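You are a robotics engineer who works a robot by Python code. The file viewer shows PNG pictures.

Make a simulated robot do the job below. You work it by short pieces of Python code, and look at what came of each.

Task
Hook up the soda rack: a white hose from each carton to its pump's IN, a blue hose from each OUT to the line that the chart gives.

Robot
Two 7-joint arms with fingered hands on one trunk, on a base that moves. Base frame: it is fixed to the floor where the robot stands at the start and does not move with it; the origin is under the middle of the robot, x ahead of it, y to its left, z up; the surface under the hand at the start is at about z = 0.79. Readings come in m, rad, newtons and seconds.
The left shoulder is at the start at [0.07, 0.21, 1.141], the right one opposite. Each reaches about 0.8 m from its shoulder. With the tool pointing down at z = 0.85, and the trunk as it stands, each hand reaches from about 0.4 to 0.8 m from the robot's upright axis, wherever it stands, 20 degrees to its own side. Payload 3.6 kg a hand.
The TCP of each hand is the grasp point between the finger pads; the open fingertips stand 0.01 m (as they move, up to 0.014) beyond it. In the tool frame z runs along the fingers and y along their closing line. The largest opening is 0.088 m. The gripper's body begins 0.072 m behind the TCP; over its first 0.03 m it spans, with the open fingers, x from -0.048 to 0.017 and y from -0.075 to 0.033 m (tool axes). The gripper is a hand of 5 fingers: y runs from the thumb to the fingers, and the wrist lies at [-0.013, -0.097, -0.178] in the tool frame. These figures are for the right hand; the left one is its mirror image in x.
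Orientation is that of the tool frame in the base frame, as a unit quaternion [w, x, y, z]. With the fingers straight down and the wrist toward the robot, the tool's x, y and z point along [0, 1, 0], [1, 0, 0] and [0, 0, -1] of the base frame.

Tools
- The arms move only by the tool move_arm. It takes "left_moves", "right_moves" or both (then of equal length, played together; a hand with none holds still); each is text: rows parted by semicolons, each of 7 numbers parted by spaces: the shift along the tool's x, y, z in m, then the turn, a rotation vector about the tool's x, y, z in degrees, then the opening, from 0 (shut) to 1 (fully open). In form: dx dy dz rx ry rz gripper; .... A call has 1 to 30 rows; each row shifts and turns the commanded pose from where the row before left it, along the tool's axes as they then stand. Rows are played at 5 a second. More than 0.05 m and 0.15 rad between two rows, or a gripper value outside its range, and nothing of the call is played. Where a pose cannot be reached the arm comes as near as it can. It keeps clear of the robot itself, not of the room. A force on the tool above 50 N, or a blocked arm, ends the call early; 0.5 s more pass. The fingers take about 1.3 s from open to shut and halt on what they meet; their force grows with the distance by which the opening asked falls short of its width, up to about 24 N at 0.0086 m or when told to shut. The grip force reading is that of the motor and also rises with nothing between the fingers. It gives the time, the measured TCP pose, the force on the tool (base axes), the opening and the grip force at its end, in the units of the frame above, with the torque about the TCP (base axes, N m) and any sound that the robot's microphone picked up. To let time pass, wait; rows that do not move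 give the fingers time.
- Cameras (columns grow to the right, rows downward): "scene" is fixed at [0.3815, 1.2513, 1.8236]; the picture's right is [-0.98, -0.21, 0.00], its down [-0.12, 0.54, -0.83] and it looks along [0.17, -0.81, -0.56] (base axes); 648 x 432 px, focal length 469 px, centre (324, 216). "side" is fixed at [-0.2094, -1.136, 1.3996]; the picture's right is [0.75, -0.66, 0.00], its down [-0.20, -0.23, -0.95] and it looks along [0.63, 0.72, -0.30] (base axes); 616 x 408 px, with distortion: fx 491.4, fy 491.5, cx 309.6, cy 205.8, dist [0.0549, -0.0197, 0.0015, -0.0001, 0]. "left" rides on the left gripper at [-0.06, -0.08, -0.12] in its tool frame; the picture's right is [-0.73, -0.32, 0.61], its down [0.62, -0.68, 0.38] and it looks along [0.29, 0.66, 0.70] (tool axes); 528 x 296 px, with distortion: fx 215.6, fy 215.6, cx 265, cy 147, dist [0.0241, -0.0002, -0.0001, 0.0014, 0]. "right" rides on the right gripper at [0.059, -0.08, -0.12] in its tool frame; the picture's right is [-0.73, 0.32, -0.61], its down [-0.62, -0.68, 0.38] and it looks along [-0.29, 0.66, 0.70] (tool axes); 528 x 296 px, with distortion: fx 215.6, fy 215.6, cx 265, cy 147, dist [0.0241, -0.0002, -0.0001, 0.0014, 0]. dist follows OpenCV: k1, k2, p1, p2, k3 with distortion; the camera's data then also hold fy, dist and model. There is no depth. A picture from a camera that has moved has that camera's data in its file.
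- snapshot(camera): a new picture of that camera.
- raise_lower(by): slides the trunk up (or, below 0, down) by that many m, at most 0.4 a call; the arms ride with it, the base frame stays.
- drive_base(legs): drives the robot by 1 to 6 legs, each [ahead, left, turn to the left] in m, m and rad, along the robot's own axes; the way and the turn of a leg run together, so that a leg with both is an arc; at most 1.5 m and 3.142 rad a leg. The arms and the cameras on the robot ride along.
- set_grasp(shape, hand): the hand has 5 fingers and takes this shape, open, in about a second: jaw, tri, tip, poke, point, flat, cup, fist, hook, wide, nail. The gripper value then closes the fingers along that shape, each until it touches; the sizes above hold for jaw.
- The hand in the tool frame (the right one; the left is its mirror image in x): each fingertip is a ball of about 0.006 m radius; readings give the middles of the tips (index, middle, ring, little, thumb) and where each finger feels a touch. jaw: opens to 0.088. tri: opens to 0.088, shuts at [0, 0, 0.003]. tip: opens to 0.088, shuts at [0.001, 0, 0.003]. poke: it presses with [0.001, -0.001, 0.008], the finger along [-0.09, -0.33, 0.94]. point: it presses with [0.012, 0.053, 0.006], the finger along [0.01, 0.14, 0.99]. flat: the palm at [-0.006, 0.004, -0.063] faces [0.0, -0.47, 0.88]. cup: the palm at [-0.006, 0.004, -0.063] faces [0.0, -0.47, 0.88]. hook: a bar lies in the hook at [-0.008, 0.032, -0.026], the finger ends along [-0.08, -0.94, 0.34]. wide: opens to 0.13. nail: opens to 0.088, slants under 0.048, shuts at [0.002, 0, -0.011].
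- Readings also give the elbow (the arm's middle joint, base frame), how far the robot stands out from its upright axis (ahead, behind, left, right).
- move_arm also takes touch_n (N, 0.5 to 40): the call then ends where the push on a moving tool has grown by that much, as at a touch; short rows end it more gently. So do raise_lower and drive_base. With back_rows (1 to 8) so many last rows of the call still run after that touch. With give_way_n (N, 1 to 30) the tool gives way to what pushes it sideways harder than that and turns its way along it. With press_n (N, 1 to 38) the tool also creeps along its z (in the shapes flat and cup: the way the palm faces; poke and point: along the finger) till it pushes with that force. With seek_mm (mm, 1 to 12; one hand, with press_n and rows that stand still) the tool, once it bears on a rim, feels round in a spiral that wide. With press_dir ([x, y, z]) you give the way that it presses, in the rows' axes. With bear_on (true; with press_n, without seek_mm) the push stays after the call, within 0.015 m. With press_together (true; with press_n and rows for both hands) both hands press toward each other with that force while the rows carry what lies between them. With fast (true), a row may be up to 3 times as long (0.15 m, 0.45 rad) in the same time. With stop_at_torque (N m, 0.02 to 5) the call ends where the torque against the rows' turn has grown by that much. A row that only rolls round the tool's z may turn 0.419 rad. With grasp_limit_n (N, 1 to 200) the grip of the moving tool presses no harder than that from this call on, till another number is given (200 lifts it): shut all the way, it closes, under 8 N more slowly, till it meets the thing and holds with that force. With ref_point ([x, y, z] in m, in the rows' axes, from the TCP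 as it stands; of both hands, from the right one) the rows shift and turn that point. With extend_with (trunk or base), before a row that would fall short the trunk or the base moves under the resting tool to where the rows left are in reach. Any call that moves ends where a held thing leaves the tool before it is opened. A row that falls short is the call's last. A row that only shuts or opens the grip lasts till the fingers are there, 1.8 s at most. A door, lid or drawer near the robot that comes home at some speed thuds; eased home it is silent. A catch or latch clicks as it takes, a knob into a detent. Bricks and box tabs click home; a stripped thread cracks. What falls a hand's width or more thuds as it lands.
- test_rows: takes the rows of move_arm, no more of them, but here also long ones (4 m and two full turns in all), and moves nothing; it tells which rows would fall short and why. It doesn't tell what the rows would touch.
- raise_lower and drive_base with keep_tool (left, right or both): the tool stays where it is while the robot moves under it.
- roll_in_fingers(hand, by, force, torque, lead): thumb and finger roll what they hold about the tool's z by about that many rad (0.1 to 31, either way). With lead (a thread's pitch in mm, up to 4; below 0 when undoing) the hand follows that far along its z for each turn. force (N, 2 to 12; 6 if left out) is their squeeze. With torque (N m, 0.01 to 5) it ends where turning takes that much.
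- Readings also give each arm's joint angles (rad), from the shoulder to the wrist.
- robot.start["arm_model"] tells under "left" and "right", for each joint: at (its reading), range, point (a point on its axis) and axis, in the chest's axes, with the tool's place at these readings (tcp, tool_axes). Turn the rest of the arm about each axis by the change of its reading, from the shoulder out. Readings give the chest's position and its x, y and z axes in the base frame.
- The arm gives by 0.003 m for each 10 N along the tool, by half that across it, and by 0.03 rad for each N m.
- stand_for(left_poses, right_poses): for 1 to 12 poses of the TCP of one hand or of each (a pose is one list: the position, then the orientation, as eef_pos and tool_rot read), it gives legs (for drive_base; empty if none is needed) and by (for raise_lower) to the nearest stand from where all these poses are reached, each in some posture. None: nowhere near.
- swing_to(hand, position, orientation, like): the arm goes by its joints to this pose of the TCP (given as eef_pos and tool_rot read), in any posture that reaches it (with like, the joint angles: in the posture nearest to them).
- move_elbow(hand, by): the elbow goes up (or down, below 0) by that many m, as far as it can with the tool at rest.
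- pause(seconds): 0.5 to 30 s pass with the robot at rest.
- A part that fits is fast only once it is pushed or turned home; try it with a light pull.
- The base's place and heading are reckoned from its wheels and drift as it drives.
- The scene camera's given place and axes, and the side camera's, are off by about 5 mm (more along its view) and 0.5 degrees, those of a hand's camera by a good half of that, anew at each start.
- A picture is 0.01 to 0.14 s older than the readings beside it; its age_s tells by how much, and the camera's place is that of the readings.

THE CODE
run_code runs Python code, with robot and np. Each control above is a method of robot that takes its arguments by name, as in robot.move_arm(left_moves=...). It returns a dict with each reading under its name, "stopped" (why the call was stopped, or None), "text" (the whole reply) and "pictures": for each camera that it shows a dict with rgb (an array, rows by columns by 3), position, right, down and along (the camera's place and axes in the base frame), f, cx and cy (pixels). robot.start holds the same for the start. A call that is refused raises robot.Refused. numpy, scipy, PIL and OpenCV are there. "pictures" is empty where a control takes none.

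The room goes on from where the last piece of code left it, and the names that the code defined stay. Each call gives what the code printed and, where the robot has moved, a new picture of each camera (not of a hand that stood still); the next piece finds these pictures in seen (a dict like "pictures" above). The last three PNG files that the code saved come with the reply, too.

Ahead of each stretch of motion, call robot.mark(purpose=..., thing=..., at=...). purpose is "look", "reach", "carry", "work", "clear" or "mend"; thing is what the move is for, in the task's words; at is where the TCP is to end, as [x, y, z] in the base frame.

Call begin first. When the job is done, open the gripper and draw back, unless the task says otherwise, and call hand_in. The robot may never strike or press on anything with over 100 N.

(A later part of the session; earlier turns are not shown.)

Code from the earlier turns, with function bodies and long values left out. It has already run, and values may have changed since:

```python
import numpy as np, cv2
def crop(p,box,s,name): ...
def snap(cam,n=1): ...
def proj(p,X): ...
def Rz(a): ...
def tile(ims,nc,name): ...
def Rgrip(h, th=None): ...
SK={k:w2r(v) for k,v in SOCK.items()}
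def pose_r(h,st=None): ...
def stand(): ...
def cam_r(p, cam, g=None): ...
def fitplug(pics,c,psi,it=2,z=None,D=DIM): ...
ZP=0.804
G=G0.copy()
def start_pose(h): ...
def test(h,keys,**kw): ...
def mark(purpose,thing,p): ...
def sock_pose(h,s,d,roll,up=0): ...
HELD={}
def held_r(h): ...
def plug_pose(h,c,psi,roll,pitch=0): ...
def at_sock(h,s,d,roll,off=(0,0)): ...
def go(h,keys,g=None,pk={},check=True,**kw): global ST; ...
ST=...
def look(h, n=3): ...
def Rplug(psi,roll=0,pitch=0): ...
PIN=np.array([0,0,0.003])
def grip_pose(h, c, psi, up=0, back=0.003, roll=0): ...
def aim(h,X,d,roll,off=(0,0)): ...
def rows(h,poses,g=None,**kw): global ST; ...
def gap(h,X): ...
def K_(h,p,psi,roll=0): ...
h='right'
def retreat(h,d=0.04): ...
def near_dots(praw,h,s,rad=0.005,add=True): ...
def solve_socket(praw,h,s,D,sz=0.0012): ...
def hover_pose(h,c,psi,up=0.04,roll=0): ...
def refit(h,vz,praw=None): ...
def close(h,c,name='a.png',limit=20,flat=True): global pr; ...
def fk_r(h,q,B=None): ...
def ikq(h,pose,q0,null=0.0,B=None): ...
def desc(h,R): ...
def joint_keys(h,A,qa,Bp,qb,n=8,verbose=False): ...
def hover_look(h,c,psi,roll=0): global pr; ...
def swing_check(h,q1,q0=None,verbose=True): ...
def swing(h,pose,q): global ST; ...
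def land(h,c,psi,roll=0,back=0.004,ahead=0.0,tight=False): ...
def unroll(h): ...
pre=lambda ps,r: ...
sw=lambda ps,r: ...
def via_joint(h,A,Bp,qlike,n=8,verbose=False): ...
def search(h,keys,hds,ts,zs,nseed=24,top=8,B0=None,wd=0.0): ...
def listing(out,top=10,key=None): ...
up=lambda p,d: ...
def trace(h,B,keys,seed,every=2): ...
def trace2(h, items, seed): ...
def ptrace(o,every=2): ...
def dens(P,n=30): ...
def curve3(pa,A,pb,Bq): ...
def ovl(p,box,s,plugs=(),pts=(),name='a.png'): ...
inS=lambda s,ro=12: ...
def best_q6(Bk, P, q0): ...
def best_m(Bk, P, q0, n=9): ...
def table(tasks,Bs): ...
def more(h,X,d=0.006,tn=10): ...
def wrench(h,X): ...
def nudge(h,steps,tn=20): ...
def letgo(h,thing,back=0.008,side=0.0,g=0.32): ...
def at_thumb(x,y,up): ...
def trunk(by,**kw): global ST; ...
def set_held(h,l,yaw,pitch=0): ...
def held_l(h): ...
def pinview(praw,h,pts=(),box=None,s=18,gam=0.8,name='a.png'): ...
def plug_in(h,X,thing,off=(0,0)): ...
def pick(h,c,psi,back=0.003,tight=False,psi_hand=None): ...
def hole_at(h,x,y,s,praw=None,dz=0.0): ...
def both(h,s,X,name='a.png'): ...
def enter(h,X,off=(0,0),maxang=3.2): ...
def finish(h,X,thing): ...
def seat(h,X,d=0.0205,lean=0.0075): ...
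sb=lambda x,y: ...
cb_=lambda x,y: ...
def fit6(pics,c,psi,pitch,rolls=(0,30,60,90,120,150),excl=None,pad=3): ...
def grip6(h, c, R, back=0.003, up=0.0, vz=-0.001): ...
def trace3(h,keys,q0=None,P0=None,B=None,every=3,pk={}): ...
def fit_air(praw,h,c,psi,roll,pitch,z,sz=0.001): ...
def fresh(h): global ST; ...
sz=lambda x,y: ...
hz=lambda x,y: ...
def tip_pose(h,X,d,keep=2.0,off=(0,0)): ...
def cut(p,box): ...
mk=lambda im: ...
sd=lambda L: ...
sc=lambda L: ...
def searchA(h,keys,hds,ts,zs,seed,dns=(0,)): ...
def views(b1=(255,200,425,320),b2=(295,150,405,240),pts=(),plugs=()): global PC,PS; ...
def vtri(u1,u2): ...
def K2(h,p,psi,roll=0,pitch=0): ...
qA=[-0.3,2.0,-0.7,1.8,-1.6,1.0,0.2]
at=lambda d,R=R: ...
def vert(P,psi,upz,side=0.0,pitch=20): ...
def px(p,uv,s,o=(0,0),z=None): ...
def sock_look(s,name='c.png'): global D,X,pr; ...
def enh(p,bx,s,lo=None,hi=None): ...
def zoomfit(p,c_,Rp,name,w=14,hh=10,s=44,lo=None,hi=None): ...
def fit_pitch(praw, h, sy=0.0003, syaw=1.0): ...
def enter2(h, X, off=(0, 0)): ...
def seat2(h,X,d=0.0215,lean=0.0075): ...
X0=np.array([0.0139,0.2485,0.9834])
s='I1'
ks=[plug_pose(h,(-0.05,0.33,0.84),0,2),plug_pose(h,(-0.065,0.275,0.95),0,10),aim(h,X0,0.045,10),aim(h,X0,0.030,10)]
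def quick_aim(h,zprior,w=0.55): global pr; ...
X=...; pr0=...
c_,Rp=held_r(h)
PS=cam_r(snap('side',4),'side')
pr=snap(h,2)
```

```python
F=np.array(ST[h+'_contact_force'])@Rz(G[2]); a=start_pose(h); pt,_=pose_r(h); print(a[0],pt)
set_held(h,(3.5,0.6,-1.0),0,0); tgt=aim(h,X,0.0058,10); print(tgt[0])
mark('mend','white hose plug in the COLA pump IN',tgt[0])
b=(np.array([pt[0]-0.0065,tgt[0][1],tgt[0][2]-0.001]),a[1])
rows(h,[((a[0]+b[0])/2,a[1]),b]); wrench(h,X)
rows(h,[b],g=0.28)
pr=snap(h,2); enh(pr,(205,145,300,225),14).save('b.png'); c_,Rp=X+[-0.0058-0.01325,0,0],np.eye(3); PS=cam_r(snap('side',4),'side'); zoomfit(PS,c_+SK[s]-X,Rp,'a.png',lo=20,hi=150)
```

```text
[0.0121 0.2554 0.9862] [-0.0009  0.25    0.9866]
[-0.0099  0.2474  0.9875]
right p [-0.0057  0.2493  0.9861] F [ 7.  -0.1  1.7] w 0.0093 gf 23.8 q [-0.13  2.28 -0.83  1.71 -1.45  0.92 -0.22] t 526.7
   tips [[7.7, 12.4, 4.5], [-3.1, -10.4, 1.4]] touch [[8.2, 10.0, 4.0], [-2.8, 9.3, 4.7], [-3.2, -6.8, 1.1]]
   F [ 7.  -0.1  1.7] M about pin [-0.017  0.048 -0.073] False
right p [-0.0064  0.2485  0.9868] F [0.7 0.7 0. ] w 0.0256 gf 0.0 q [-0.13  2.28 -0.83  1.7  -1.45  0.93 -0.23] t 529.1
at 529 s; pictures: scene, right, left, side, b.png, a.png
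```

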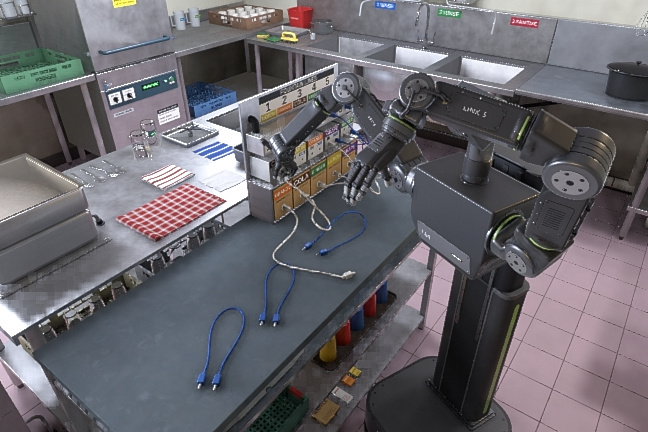

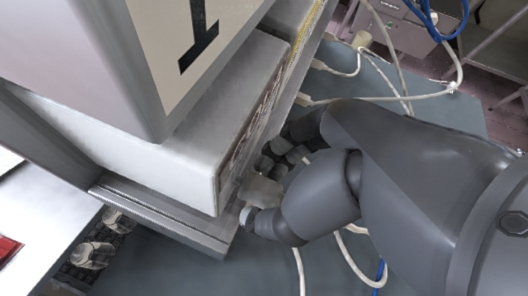

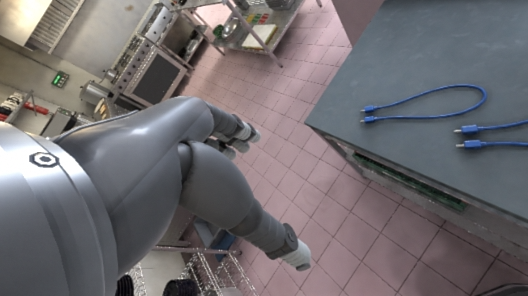

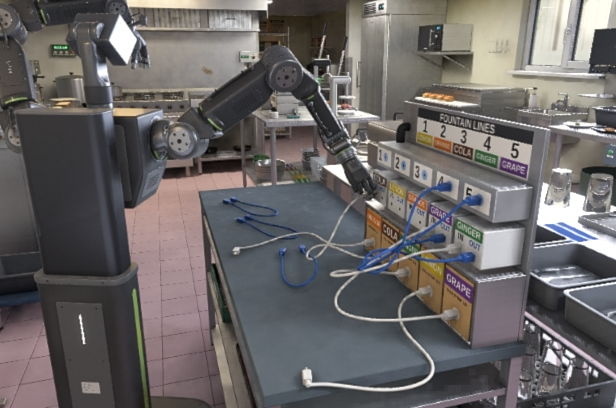

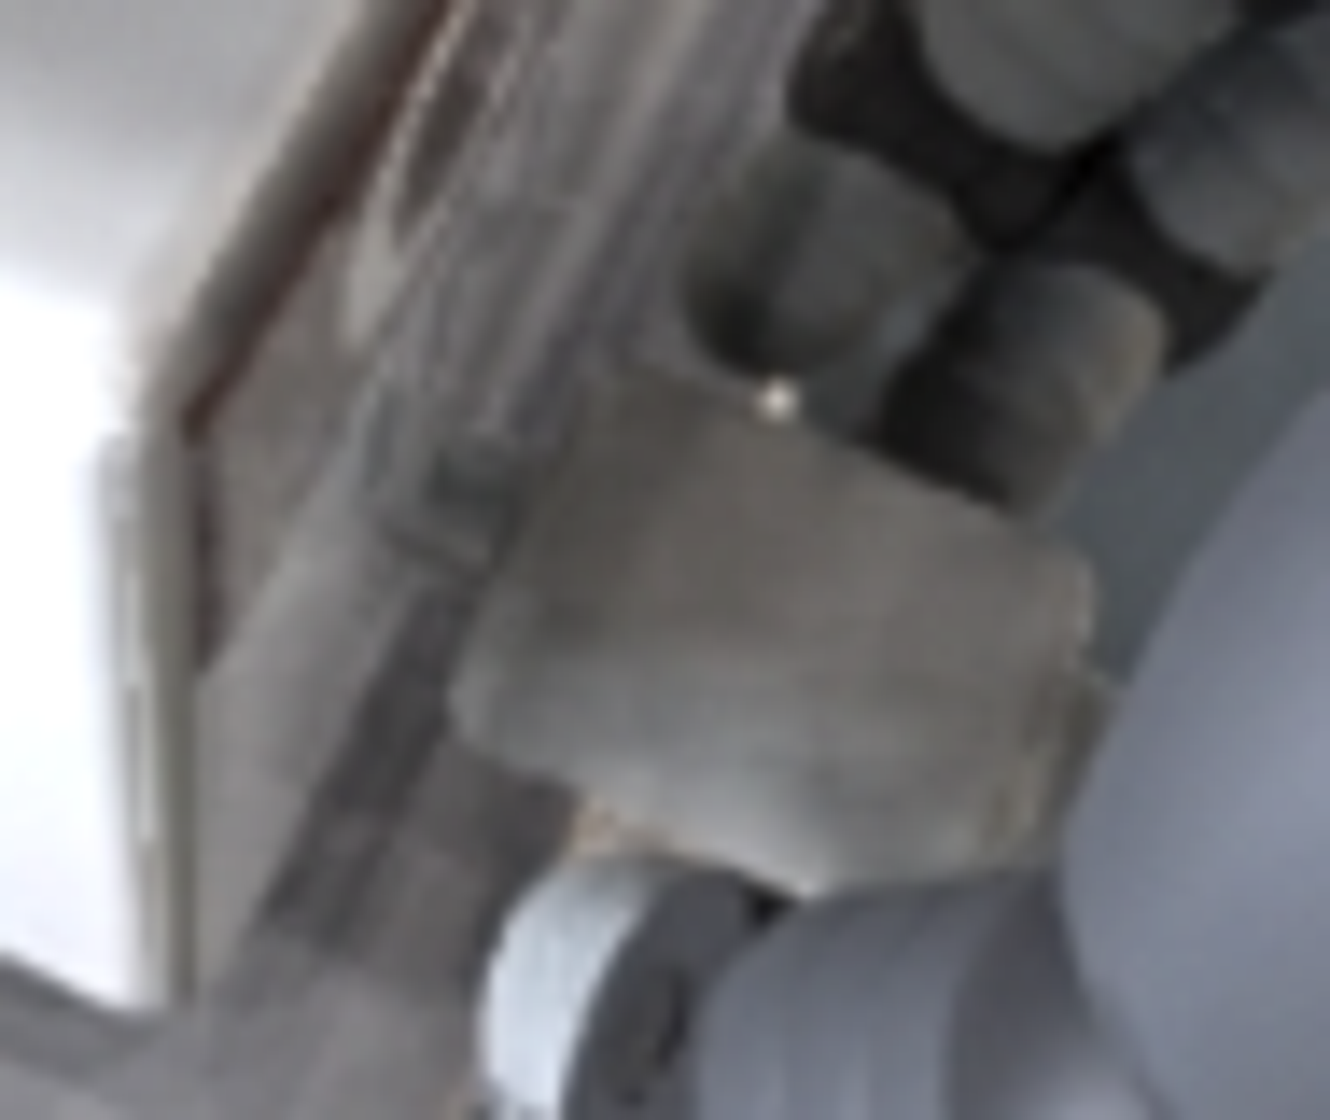

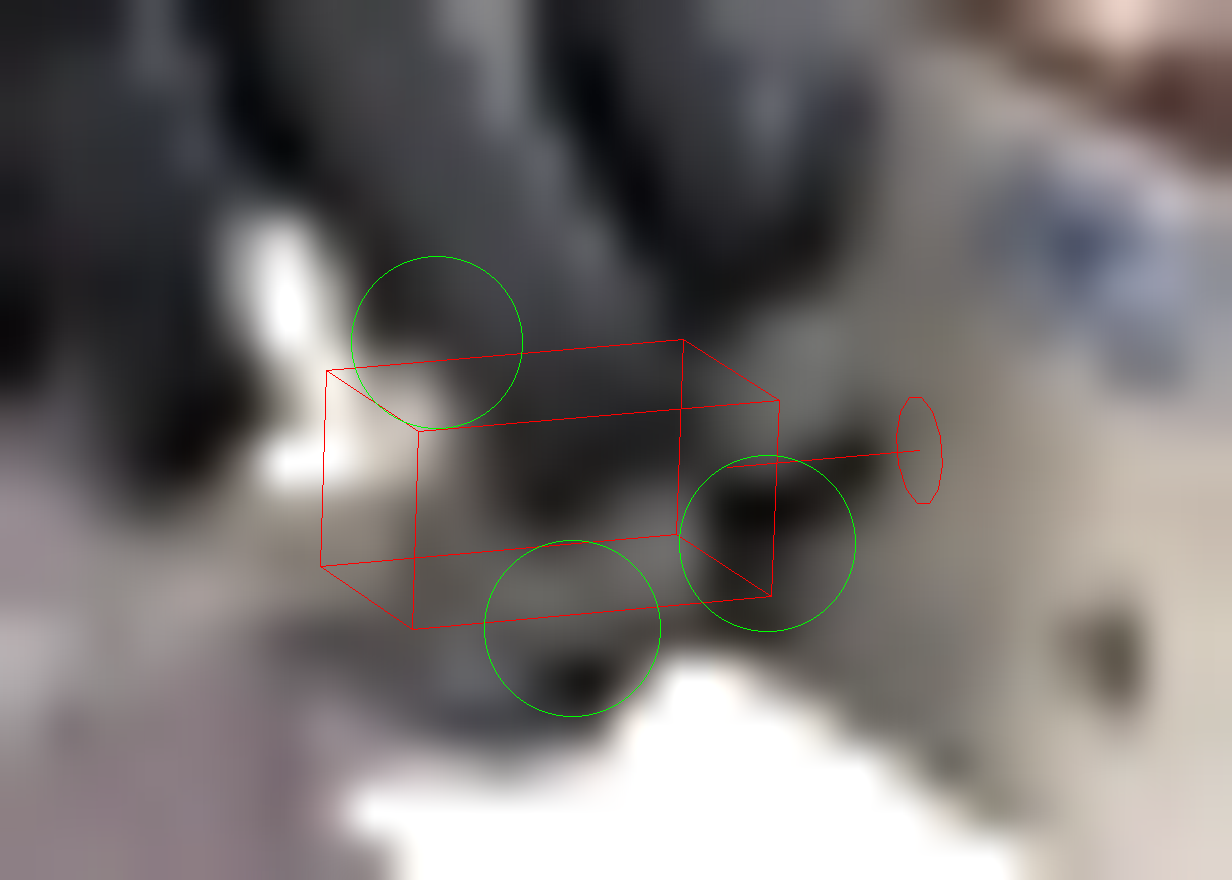

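```python
a=start_pose(h); b=(a[0]+[-0.0042,0.0005,-0.0004],a[1])
rows(h,[b]); rows(h,[b,b],g=0.0,grasp_limit_n=200); wrench(h,X)
mark('work','white hose plug into the COLA pump IN',aim(h,X,0,10)[0])
ps=[(b[0]+[0.0165*u,0.0075*u,0],b[1]) for u in np.linspace(0,1,7)[1:]]
rows(h,ps,touch_n=26); gap(h,X); wrench(h,X)
if 'snap' in ST['text']: finish(h,X,'white hose plug in the COLA pump IN'); print('DONE')
pr=snap(h,2); enh(pr,(205,145,300,225),14).save('b.png')
```

```text
right p [-0.0123  0.2481  0.9849] F [-0.7 -0.2 -0.3] w 0.025 gf 0.0 q [-0.13  2.29 -0.84  1.73 -1.46  0.92 -0.21] t 529.9
right p [-0.0121  0.2471  0.9841] F [-2.5 -0.3  0.1] w 0.0109 gf 23.8 q [-0.12  2.29 -0.84  1.73 -1.46  0.92 -0.21] t 531.5
   tips [[9.6, 10.7, 3.2], [0.4, -11.3, 2.3]] touch [[9.7, 7.7, 3.6], [-7.9, 9.1, 2.8], [0.6, -8.5, 1.6]]
   F [-2.5 -0.3  0.1] M about pin [ 0.018  0.011 -0.044] False
right p [-0.0026  0.2506  0.9877] F [-17.9 -10.    0.2] w 0.0119 gf 23.6 q [-0.15  2.25 -0.79  1.66 -1.44  0.96 -0.25] t 533.0
   tips [[6.5, 12.7, 3.4], [-3.5, -10.9, 1.2]] touch [[5.4, 9.6, 4.0], [-9.0, 8.8, 3.6], [-3.0, -7.9, 1.2]]
  EXTRA: ['heard: snap']
body front - socket mm [1.5 3.1 0.1] axis [ 1.    -0.    -0.006]
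   F [-17.9 -10.    0.2] M about pin [-0.001 -0.027  0.115] True
right p [-0.0042  0.2485  0.9859] F [0.3 0.4 0.1] w 0.0282 gf 0.0 q [-0.13  2.27 -0.83  1.7  -1.45  0.93 -0.24] t 534.8
DONE
at 535 s; pictures: scene, side, b.png
```

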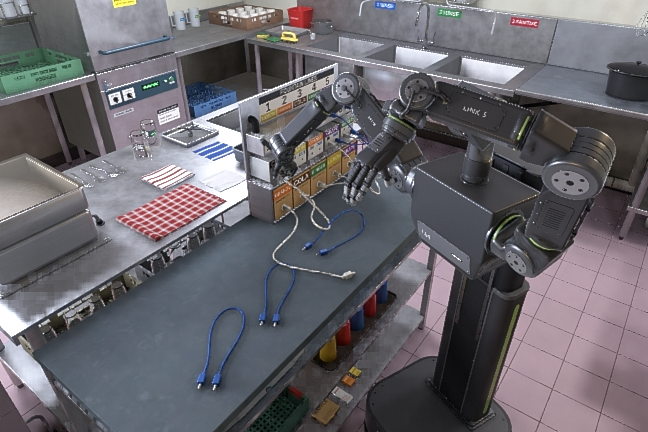

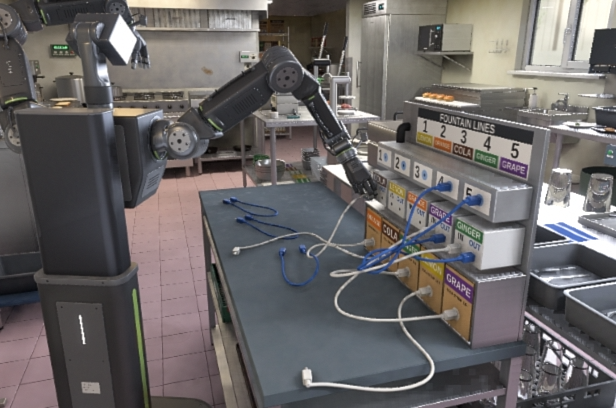

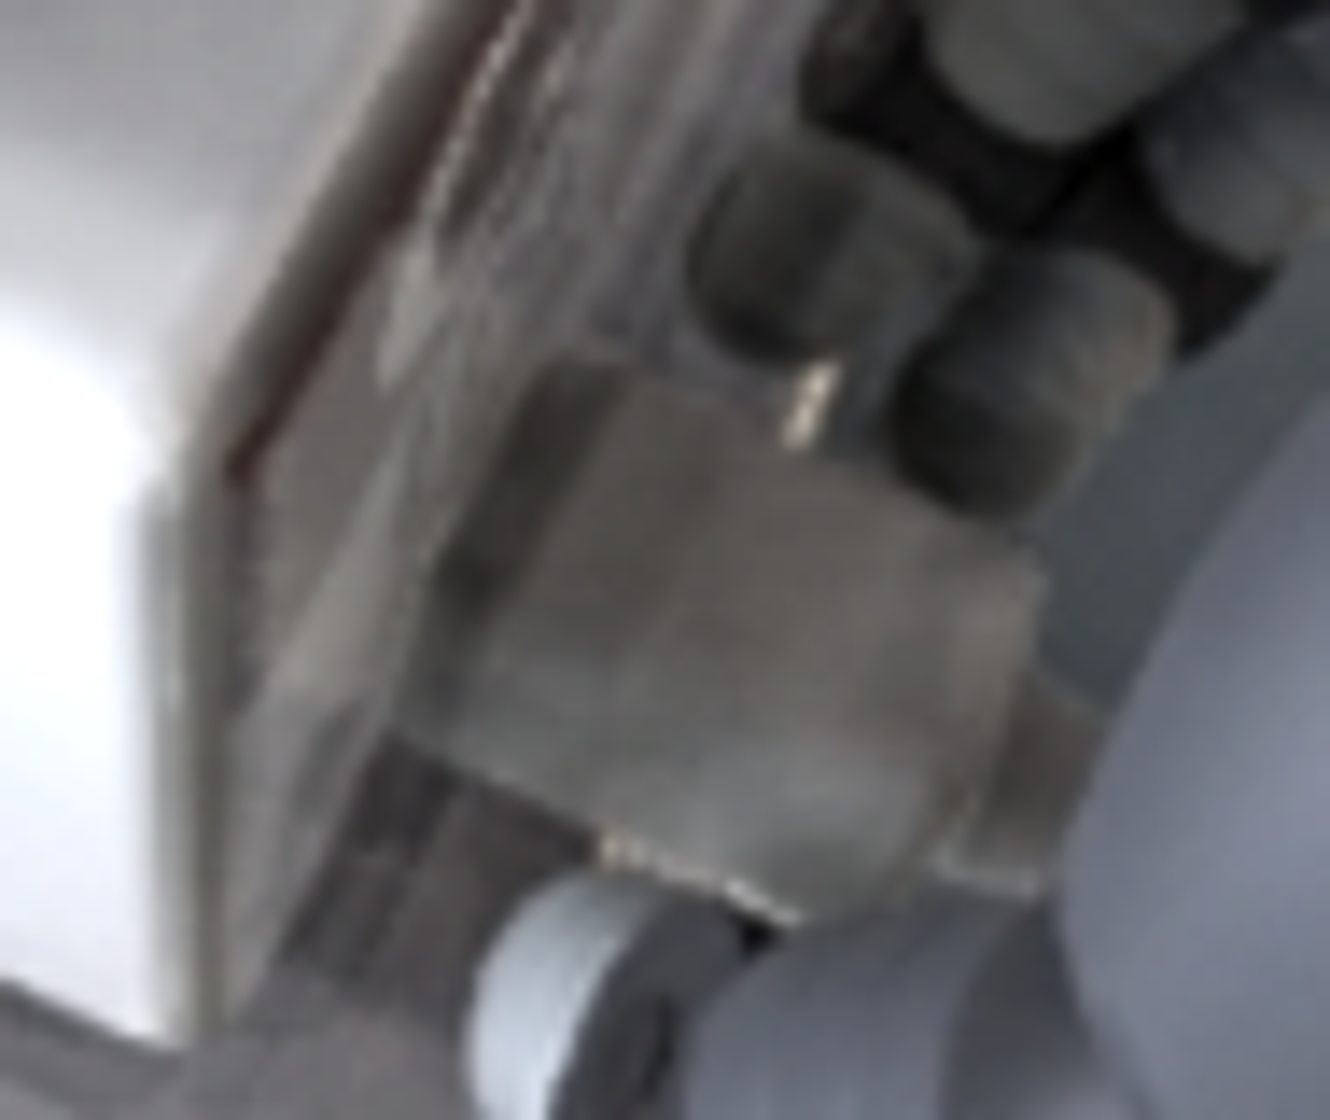

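```python
PS=cam_r(snap('side',6),'side'); PC=cam_r(snap('scene',6),'scene')
c,psi,e=fitplug([PS,PC],np.array([-0.40,0.368,ZP]),252); print(c,psi,e)
u=proj(PS,c)[0].astype(int); i1=ovl(PS,(u[0]-15,u[1]-12,u[0]+25,u[1]+12),20,[(c,Rplug(psi))],name=None); u=proj(PC,c)[0].astype(int); i2=ovl(PC,(u[0]-25,u[1]-12,u[0]+15,u[1]+12),20,[(c,Rplug(psi))],name=None); tile([i1,i2],2,'a.png')
ks=[retreat(h),K_(h,(-0.13,0.30,1.01),340,20),K_(h,(-0.30,0.37,0.92),275,18),hover_pose(h,c,psi,0.035)]
for z in (1.175,1.14):
    B=stand(); B[3]=z; q1=trace3(h,ks+[grip_pose(h,c,psi)],every=4,B=B)
print(test(h,ks+[grip_pose(h,c,psi)]))
tasks={k:(sock_pose(h,k,0,10),qA) for k in ('I3','I2','O3','O2','O1','L1','L2','L3')}
for z in (1.15,1.2,1.25,1.3):
    for t in (0.1,0.15,0.2,0.27): print(z,t,[(k,round(float(m),2),round(float(q[5]),2)) for k,(m,q) in ((k,best_m(np.array([-0.75,t,1.185,z]),*v)) for k,v in tasks.items())])
```

```text
[-0.3971  0.3687  0.7982] 244.6953813377728 16.561819711636158
   0.17 [-0.11  0.29  1.01] [ 0.03  2.39 -0.73  2.05 -1.36  1.1   0.25]
   0.23 [-0.2   0.33  0.98] [-0.2   2.33 -0.44  2.13 -1.13  1.19  0.89]
   0.31 [-0.28  0.36  0.93] [-0.46  2.26 -0.19  2.11 -0.91  1.11  1.43]
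   0.44 [-0.35  0.37  0.87] [-0.66  2.01 -0.11  2.08 -0.77  0.93  1.65]
   0.03 [-0.4   0.37  0.8 ] [-1.12  1.95  0.15  2.   -0.64  0.73  1.58]
  min margin 0.03 min |q6| 0.73 19 rows
   0.12 [-0.11  0.29  1.01] [ 0.1   2.45 -0.71  2.04 -1.29  1.16  0.16]
   0.17 [-0.2   0.33  0.98] [-0.11  2.4  -0.45  2.13 -1.05  1.24  0.82]
   0.25 [-0.28  0.36  0.93] [-0.34  2.32 -0.24  2.13 -0.83  1.16  1.39]
   0.39 [-0.35  0.37  0.87] [-0.48  2.06 -0.22  2.13 -0.71  0.98  1.64]
   0.3 [-0.4   0.37  0.8 ] [-0.85  1.87  0.01  2.08 -0.74  0.82  1.71]
  min margin 0.12 min |q6| 0.82 19 rows
every row is in reach
1.15 0.1 [('I3', 0.3, 0.99), ('I2', 0.3, 1.09), ('O3', 0.29, 0.93), ('O2', 0.31, 1.04), ('O1', 0.26, 1.15), ('L1', 0.1, 1.31), ('L2', 0.15, 1.21), ('L3', 0.15, 1.12)]
1.15 0.15 [('I3', 0.29, 0.93), ('I2', 0.31, 1.04), ('O3', 0.27, 0.86), ('O2', 0.31, 1.0), ('O1', 0.29, 1.1), ('L1', 0.14, 1.27), ('L2', 0.15, 1.17), ('L3', 0.14, 1.08)]
1.15 0.2 [('I3', 0.27, 0.86), ('I2', 0.31, 1.0), ('O3', 0.25, 0.76), ('O2', 0.29, 0.95), ('O1', 0.31, 1.05), ('L1', 0.15, 1.22), ('L2', 0.15, 1.13), ('L3', 0.13, 1.03)]
1.15 0.27 [('I3', 0.25, 0.72), ('I2', 0.28, 0.92), ('O3', 0.27, 0.5), ('O2', 0.26, 0.84), ('O1', 0.3, 0.99), ('L1', 0.15, 1.16), ('L2', 0.14, 1.07), ('L3', 0.14, 0.94)]
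1.2 0.1 [('I3', 0.41, 0.94), ('I2', 0.38, 1.03), ('O3', 0.39, 0.88), ('O2', 0.41, 1.0), ('O1', 0.31, 1.1), ('L1', 0.17, 1.25), ('L2', 0.22, 1.14), ('L3', 0.21, 1.04)]
1.2 0.15 [('I3', 0.39, 0.88), ('I2', 0.41, 1.0), ('O3', 0.37, 0.79), ('O2', 0.41, 0.96), ('O1', 0.37, 1.04), ('L1', 0.2, 1.2), ('L2', 0.22, 1.1), ('L3', 0.2, 0.99)]
1.2 0.2 [('I3', 0.37, 0.79), ('I2', 0.41, 0.96), ('O3', 0.35, 0.68), ('O2', 0.4, 0.89), ('O1', 0.4, 1.01), ('L1', 0.22, 1.15), ('L2', 0.22, 1.05), ('L3', 0.19, 0.93)]
1.2 0.27 [('I3', 0.35, 0.57), ('I2', 0.39, 0.86), ('O3', 0.38, 0.39), ('O2', 0.36, 0.77), ('O1', 0.41, 0.95), ('L1', 0.22, 1.09), ('L2', 0.2, 0.99), ('L3', 0.2, 0.84)]
1.25 0.1 [('I3', 0.51, 0.9), ('I2', 0.42, 1.0), ('O3', 0.51, 0.85), ('O2', 0.48, 0.93), ('O1', 0.35, 1.06), ('L1', 0.23, 1.19), ('L2', 0.3, 1.07), ('L3', 0.3, 0.97)]
1.25 0.15 [('I3', 0.51, 0.85), ('I2', 0.48, 0.93), ('O3', 0.48, 0.74), ('O2', 0.51, 0.89), ('O1', 0.4, 1.01), ('L1', 0.28, 1.14), ('L2', 0.3, 1.03), ('L3', 0.28, 0.92)]
1.25 0.2 [('I3', 0.48, 0.74), ('I2', 0.51, 0.89), ('O3', 0.47, 0.61), ('O2', 0.52, 0.87), ('O1', 0.47, 0.94), ('L1', 0.3, 1.09), ('L2', 0.3, 0.98), ('L3', 0.27, 0.84)]
1.25 0.27 [('I3', 0.47, 0.44), ('I2', 0.5, 0.83), ('O3', 0.51, 0.28), ('O2', 0.48, 0.72), ('O1', 0.5, 0.87), ('L1', 0.3, 1.02), ('L2', 0.28, 0.9), ('L3', 0.27, 0.73)]
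1.3 0.1 [('I3', 0.6, 0.8), ('I2', 0.42, 1.0), ('O3', 0.63, 0.79), ('O2', 0.49, 0.93), ('O1', 0.19, 1.01), ('L1', 0.28, 1.14), ('L2', 0.39, 1.02), ('L3', 0.4, 0.92)]
1.3 0.15 [('I3', 0.63, 0.79), ('I2', 0.49, 0.93), ('O3', 0.61, 0.7), ('O2', 0.6, 0.82), ('O1', 0.4, 1.01), ('L1', 0.33, 1.08), ('L2', 0.4, 0.99), ('L3', 0.38, 0.85)]
1.3 0.2 [('I3', 0.61, 0.7), ('I2', 0.6, 0.82), ('O3', 0.6, 0.5), ('O2', 0.62, 0.77), ('O1', 0.46, 0.95), ('L1', 0.38, 1.03), ('L2', 0.4, 0.94), ('L3', 0.36, 0.76)]
1.3 0.27 [('I3', 0.6, 0.39), ('I2', 0.62, 0.77), ('O3', 0.65, 0.2), ('O2', 0.6, 0.68), ('O1', 0.6, 0.81), ('L1', 0.4, 0.98), ('L2', 0.37, 0.84), ('L3', 0.37, 0.48)]
at 535 s; pictures: scene, side, a.png
```

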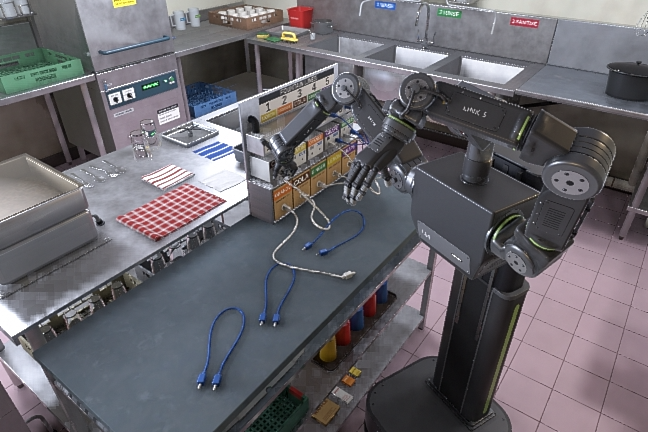

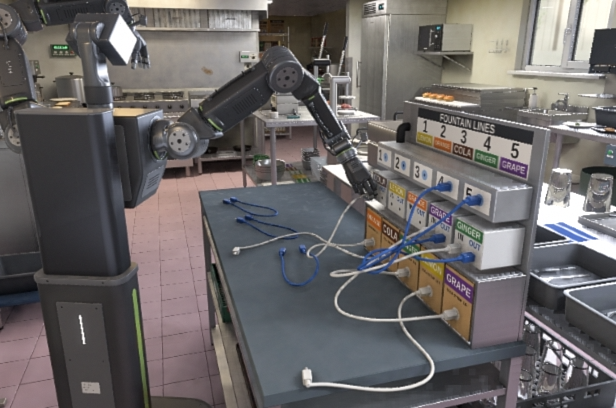

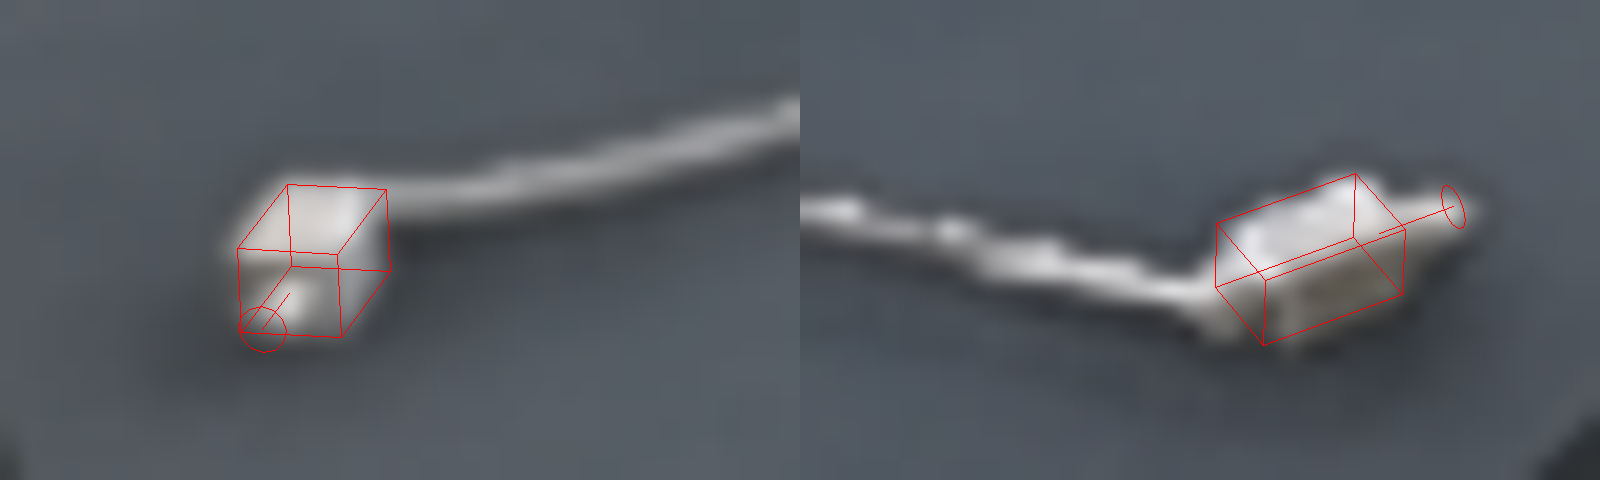

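```python
mark('reach','free plug of the white ORANGE hose',grip_pose(h,c,psi)[0])
hp=hover_pose(h,c,psi,0.033); a=start_pose(h)
ks=[(a[0]+[-0.025,0.002,0.032],a[1]),K_(h,(-0.13,0.30,1.03),340,20),K_(h,(-0.30,0.37,0.94),275,18),(up(hp[0],0.028),hp[1])]
if go(h,ks,g=0.3):
    trunk(-0.028); c,psi=hover_look(h,c,psi); crop(pr,(130,100,400,296),5,'b.png')
```

```text
go 18 rows; off mm [-1.6  1.7 -2.2] deg [-0.06  0.1  -0.08]
right p [-0.3844  0.3683  0.8597] F [0.1 0.8 0.2] w 0.0287 gf 0.1 q [-0.59  1.95 -0.24  2.12 -0.63  0.83  1.62] t 539.0
right p [-0.3837  0.3669  0.8324] F [ 0.4 -0.1  1. ] w 0.0287 gf 0.1 q [-0.58  1.94 -0.25  2.12 -0.64  0.83  1.62] t 540.0
[-0.749  0.27   1.183  1.147]
table fit shift mm [-0.5  0.8 -0.2] psi 245.8 e 16.2
[-0.3976  0.3696  0.798 ] 245.8 [ 19.2  20.2 -19.6]
at 540 s; pictures: scene, right, left, side, a.png, b.png
```

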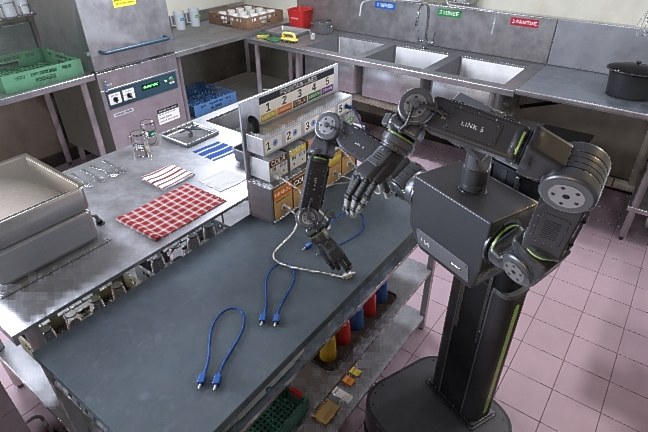

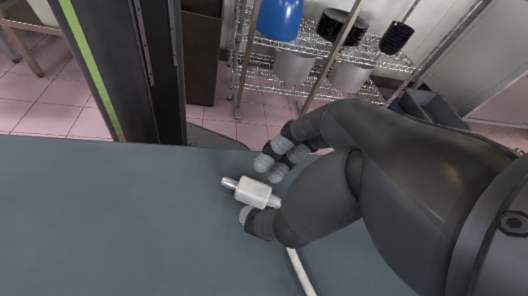

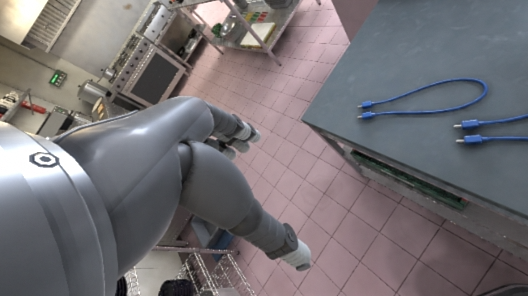

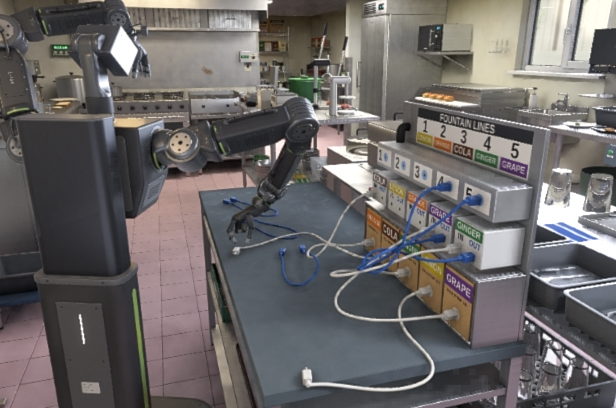

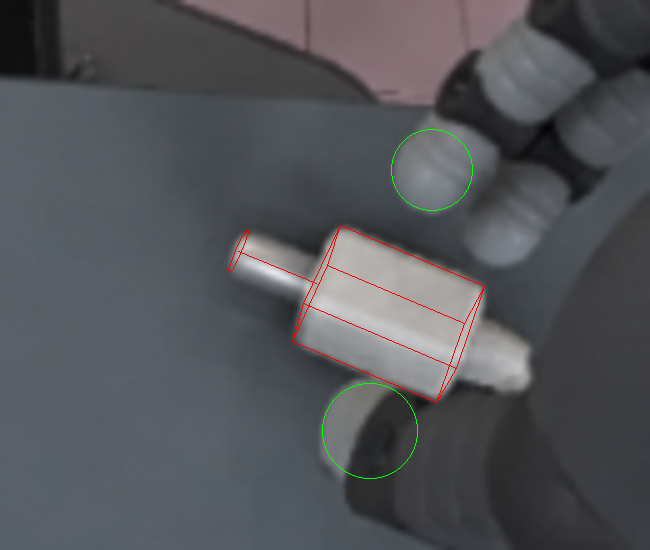

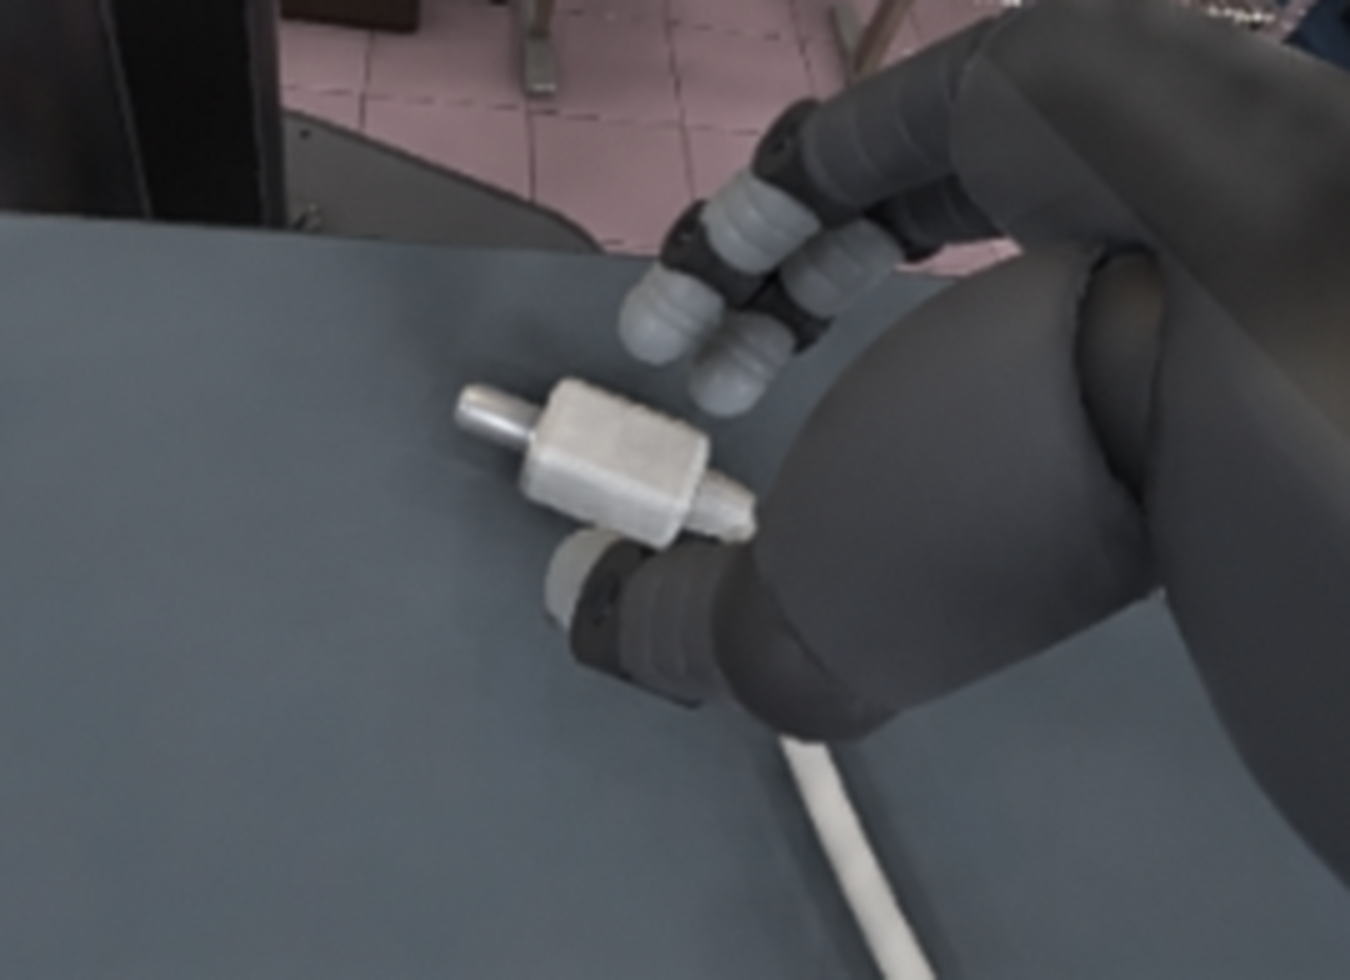

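```python
import inspect, time
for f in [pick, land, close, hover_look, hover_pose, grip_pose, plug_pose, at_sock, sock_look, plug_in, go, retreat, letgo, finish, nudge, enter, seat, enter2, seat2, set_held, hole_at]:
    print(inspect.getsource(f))
```

```text
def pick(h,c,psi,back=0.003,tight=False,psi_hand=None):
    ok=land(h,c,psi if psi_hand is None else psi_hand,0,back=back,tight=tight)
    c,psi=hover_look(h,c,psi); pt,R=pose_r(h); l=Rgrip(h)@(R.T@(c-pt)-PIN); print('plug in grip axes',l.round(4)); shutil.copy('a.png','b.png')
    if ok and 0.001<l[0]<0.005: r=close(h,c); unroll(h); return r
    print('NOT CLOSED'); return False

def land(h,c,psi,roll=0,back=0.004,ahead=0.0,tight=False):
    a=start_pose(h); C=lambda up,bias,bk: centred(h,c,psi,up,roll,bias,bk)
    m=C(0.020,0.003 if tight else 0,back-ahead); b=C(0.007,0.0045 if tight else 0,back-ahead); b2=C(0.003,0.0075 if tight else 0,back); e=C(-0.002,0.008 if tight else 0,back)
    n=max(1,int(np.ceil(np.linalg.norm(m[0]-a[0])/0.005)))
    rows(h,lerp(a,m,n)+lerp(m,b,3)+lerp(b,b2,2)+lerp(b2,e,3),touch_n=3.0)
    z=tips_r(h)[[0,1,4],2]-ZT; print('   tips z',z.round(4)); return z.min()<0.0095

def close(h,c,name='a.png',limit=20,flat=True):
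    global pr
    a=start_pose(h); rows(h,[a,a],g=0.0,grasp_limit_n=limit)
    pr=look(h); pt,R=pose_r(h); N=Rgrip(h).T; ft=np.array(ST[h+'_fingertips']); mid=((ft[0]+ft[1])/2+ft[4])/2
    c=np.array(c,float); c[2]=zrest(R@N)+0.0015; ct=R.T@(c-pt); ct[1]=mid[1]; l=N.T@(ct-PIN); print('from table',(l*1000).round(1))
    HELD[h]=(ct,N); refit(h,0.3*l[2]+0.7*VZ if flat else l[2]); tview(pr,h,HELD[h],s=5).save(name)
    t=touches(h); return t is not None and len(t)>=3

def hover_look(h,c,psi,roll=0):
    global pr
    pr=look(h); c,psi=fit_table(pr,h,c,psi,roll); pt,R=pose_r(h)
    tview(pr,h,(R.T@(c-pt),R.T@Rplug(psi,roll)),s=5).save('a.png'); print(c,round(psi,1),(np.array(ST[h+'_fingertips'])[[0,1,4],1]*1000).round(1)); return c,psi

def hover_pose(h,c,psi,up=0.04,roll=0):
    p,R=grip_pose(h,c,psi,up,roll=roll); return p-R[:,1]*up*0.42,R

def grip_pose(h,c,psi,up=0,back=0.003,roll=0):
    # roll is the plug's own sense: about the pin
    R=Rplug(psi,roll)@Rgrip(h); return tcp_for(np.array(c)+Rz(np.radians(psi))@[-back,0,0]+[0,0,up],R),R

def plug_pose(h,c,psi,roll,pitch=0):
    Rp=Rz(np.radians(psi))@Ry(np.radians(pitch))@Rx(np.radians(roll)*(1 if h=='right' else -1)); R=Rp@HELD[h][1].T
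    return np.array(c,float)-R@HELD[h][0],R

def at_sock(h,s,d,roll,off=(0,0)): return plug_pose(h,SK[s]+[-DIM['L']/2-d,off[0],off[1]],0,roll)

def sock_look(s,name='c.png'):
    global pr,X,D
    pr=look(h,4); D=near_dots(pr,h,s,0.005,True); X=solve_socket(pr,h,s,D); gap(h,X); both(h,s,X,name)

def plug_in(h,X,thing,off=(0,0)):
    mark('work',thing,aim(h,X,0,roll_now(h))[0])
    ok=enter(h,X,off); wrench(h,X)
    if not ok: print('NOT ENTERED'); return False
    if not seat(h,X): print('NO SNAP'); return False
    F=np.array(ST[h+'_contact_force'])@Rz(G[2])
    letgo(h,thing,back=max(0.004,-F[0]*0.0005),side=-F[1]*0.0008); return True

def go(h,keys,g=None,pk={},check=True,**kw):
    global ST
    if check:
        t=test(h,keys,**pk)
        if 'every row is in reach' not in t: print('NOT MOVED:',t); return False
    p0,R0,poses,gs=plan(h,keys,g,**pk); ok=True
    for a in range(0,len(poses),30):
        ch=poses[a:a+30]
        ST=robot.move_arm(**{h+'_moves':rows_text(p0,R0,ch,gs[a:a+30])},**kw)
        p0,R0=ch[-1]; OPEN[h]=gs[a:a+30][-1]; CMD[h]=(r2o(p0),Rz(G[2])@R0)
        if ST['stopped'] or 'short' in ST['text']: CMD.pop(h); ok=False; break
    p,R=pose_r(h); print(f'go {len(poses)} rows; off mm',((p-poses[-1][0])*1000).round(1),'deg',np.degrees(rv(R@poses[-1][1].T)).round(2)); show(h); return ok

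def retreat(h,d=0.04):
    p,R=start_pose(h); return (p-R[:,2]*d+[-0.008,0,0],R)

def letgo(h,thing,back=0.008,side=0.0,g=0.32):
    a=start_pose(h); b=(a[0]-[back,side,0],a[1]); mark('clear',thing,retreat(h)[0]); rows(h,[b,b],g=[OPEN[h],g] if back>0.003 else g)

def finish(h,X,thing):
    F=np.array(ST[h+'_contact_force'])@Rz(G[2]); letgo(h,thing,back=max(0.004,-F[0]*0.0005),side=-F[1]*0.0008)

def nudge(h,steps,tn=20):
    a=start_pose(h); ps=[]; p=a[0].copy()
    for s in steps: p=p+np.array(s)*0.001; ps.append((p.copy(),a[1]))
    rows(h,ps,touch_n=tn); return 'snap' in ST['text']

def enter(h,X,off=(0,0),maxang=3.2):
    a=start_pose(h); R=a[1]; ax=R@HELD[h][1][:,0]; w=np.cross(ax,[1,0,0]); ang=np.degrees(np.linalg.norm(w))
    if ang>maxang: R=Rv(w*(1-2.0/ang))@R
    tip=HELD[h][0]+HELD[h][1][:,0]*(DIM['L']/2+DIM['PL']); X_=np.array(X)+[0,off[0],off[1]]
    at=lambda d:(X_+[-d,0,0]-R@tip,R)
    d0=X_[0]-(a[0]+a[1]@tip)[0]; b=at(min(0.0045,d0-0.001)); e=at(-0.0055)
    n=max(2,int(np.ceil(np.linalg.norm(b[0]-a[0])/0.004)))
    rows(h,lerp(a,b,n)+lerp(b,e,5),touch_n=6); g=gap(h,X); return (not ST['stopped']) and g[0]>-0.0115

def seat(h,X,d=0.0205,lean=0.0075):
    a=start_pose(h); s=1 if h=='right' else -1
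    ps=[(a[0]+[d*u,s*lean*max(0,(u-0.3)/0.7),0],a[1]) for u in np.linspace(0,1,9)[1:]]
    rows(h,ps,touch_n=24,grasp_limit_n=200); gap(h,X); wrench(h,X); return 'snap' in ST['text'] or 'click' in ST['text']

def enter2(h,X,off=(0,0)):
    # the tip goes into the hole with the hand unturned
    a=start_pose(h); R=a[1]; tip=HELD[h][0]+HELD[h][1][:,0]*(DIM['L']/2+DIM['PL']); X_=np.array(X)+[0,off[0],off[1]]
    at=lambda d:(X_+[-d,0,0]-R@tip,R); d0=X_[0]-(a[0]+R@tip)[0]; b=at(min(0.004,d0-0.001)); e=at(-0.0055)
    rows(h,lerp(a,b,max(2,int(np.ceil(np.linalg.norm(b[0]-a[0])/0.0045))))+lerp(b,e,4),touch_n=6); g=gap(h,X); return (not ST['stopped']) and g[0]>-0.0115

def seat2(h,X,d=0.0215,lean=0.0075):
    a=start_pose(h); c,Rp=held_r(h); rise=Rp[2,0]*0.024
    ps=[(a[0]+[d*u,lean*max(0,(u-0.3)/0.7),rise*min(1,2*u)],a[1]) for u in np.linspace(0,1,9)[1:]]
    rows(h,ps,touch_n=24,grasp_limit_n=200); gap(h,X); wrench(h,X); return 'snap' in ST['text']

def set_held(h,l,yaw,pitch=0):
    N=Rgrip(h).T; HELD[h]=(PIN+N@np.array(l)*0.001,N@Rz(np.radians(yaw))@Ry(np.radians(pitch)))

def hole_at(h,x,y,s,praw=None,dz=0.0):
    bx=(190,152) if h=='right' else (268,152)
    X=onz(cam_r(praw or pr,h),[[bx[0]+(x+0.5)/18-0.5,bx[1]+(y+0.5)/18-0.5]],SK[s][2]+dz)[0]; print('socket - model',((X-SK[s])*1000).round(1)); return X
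at 540 s; pictures: none, as the robot has not moved
```

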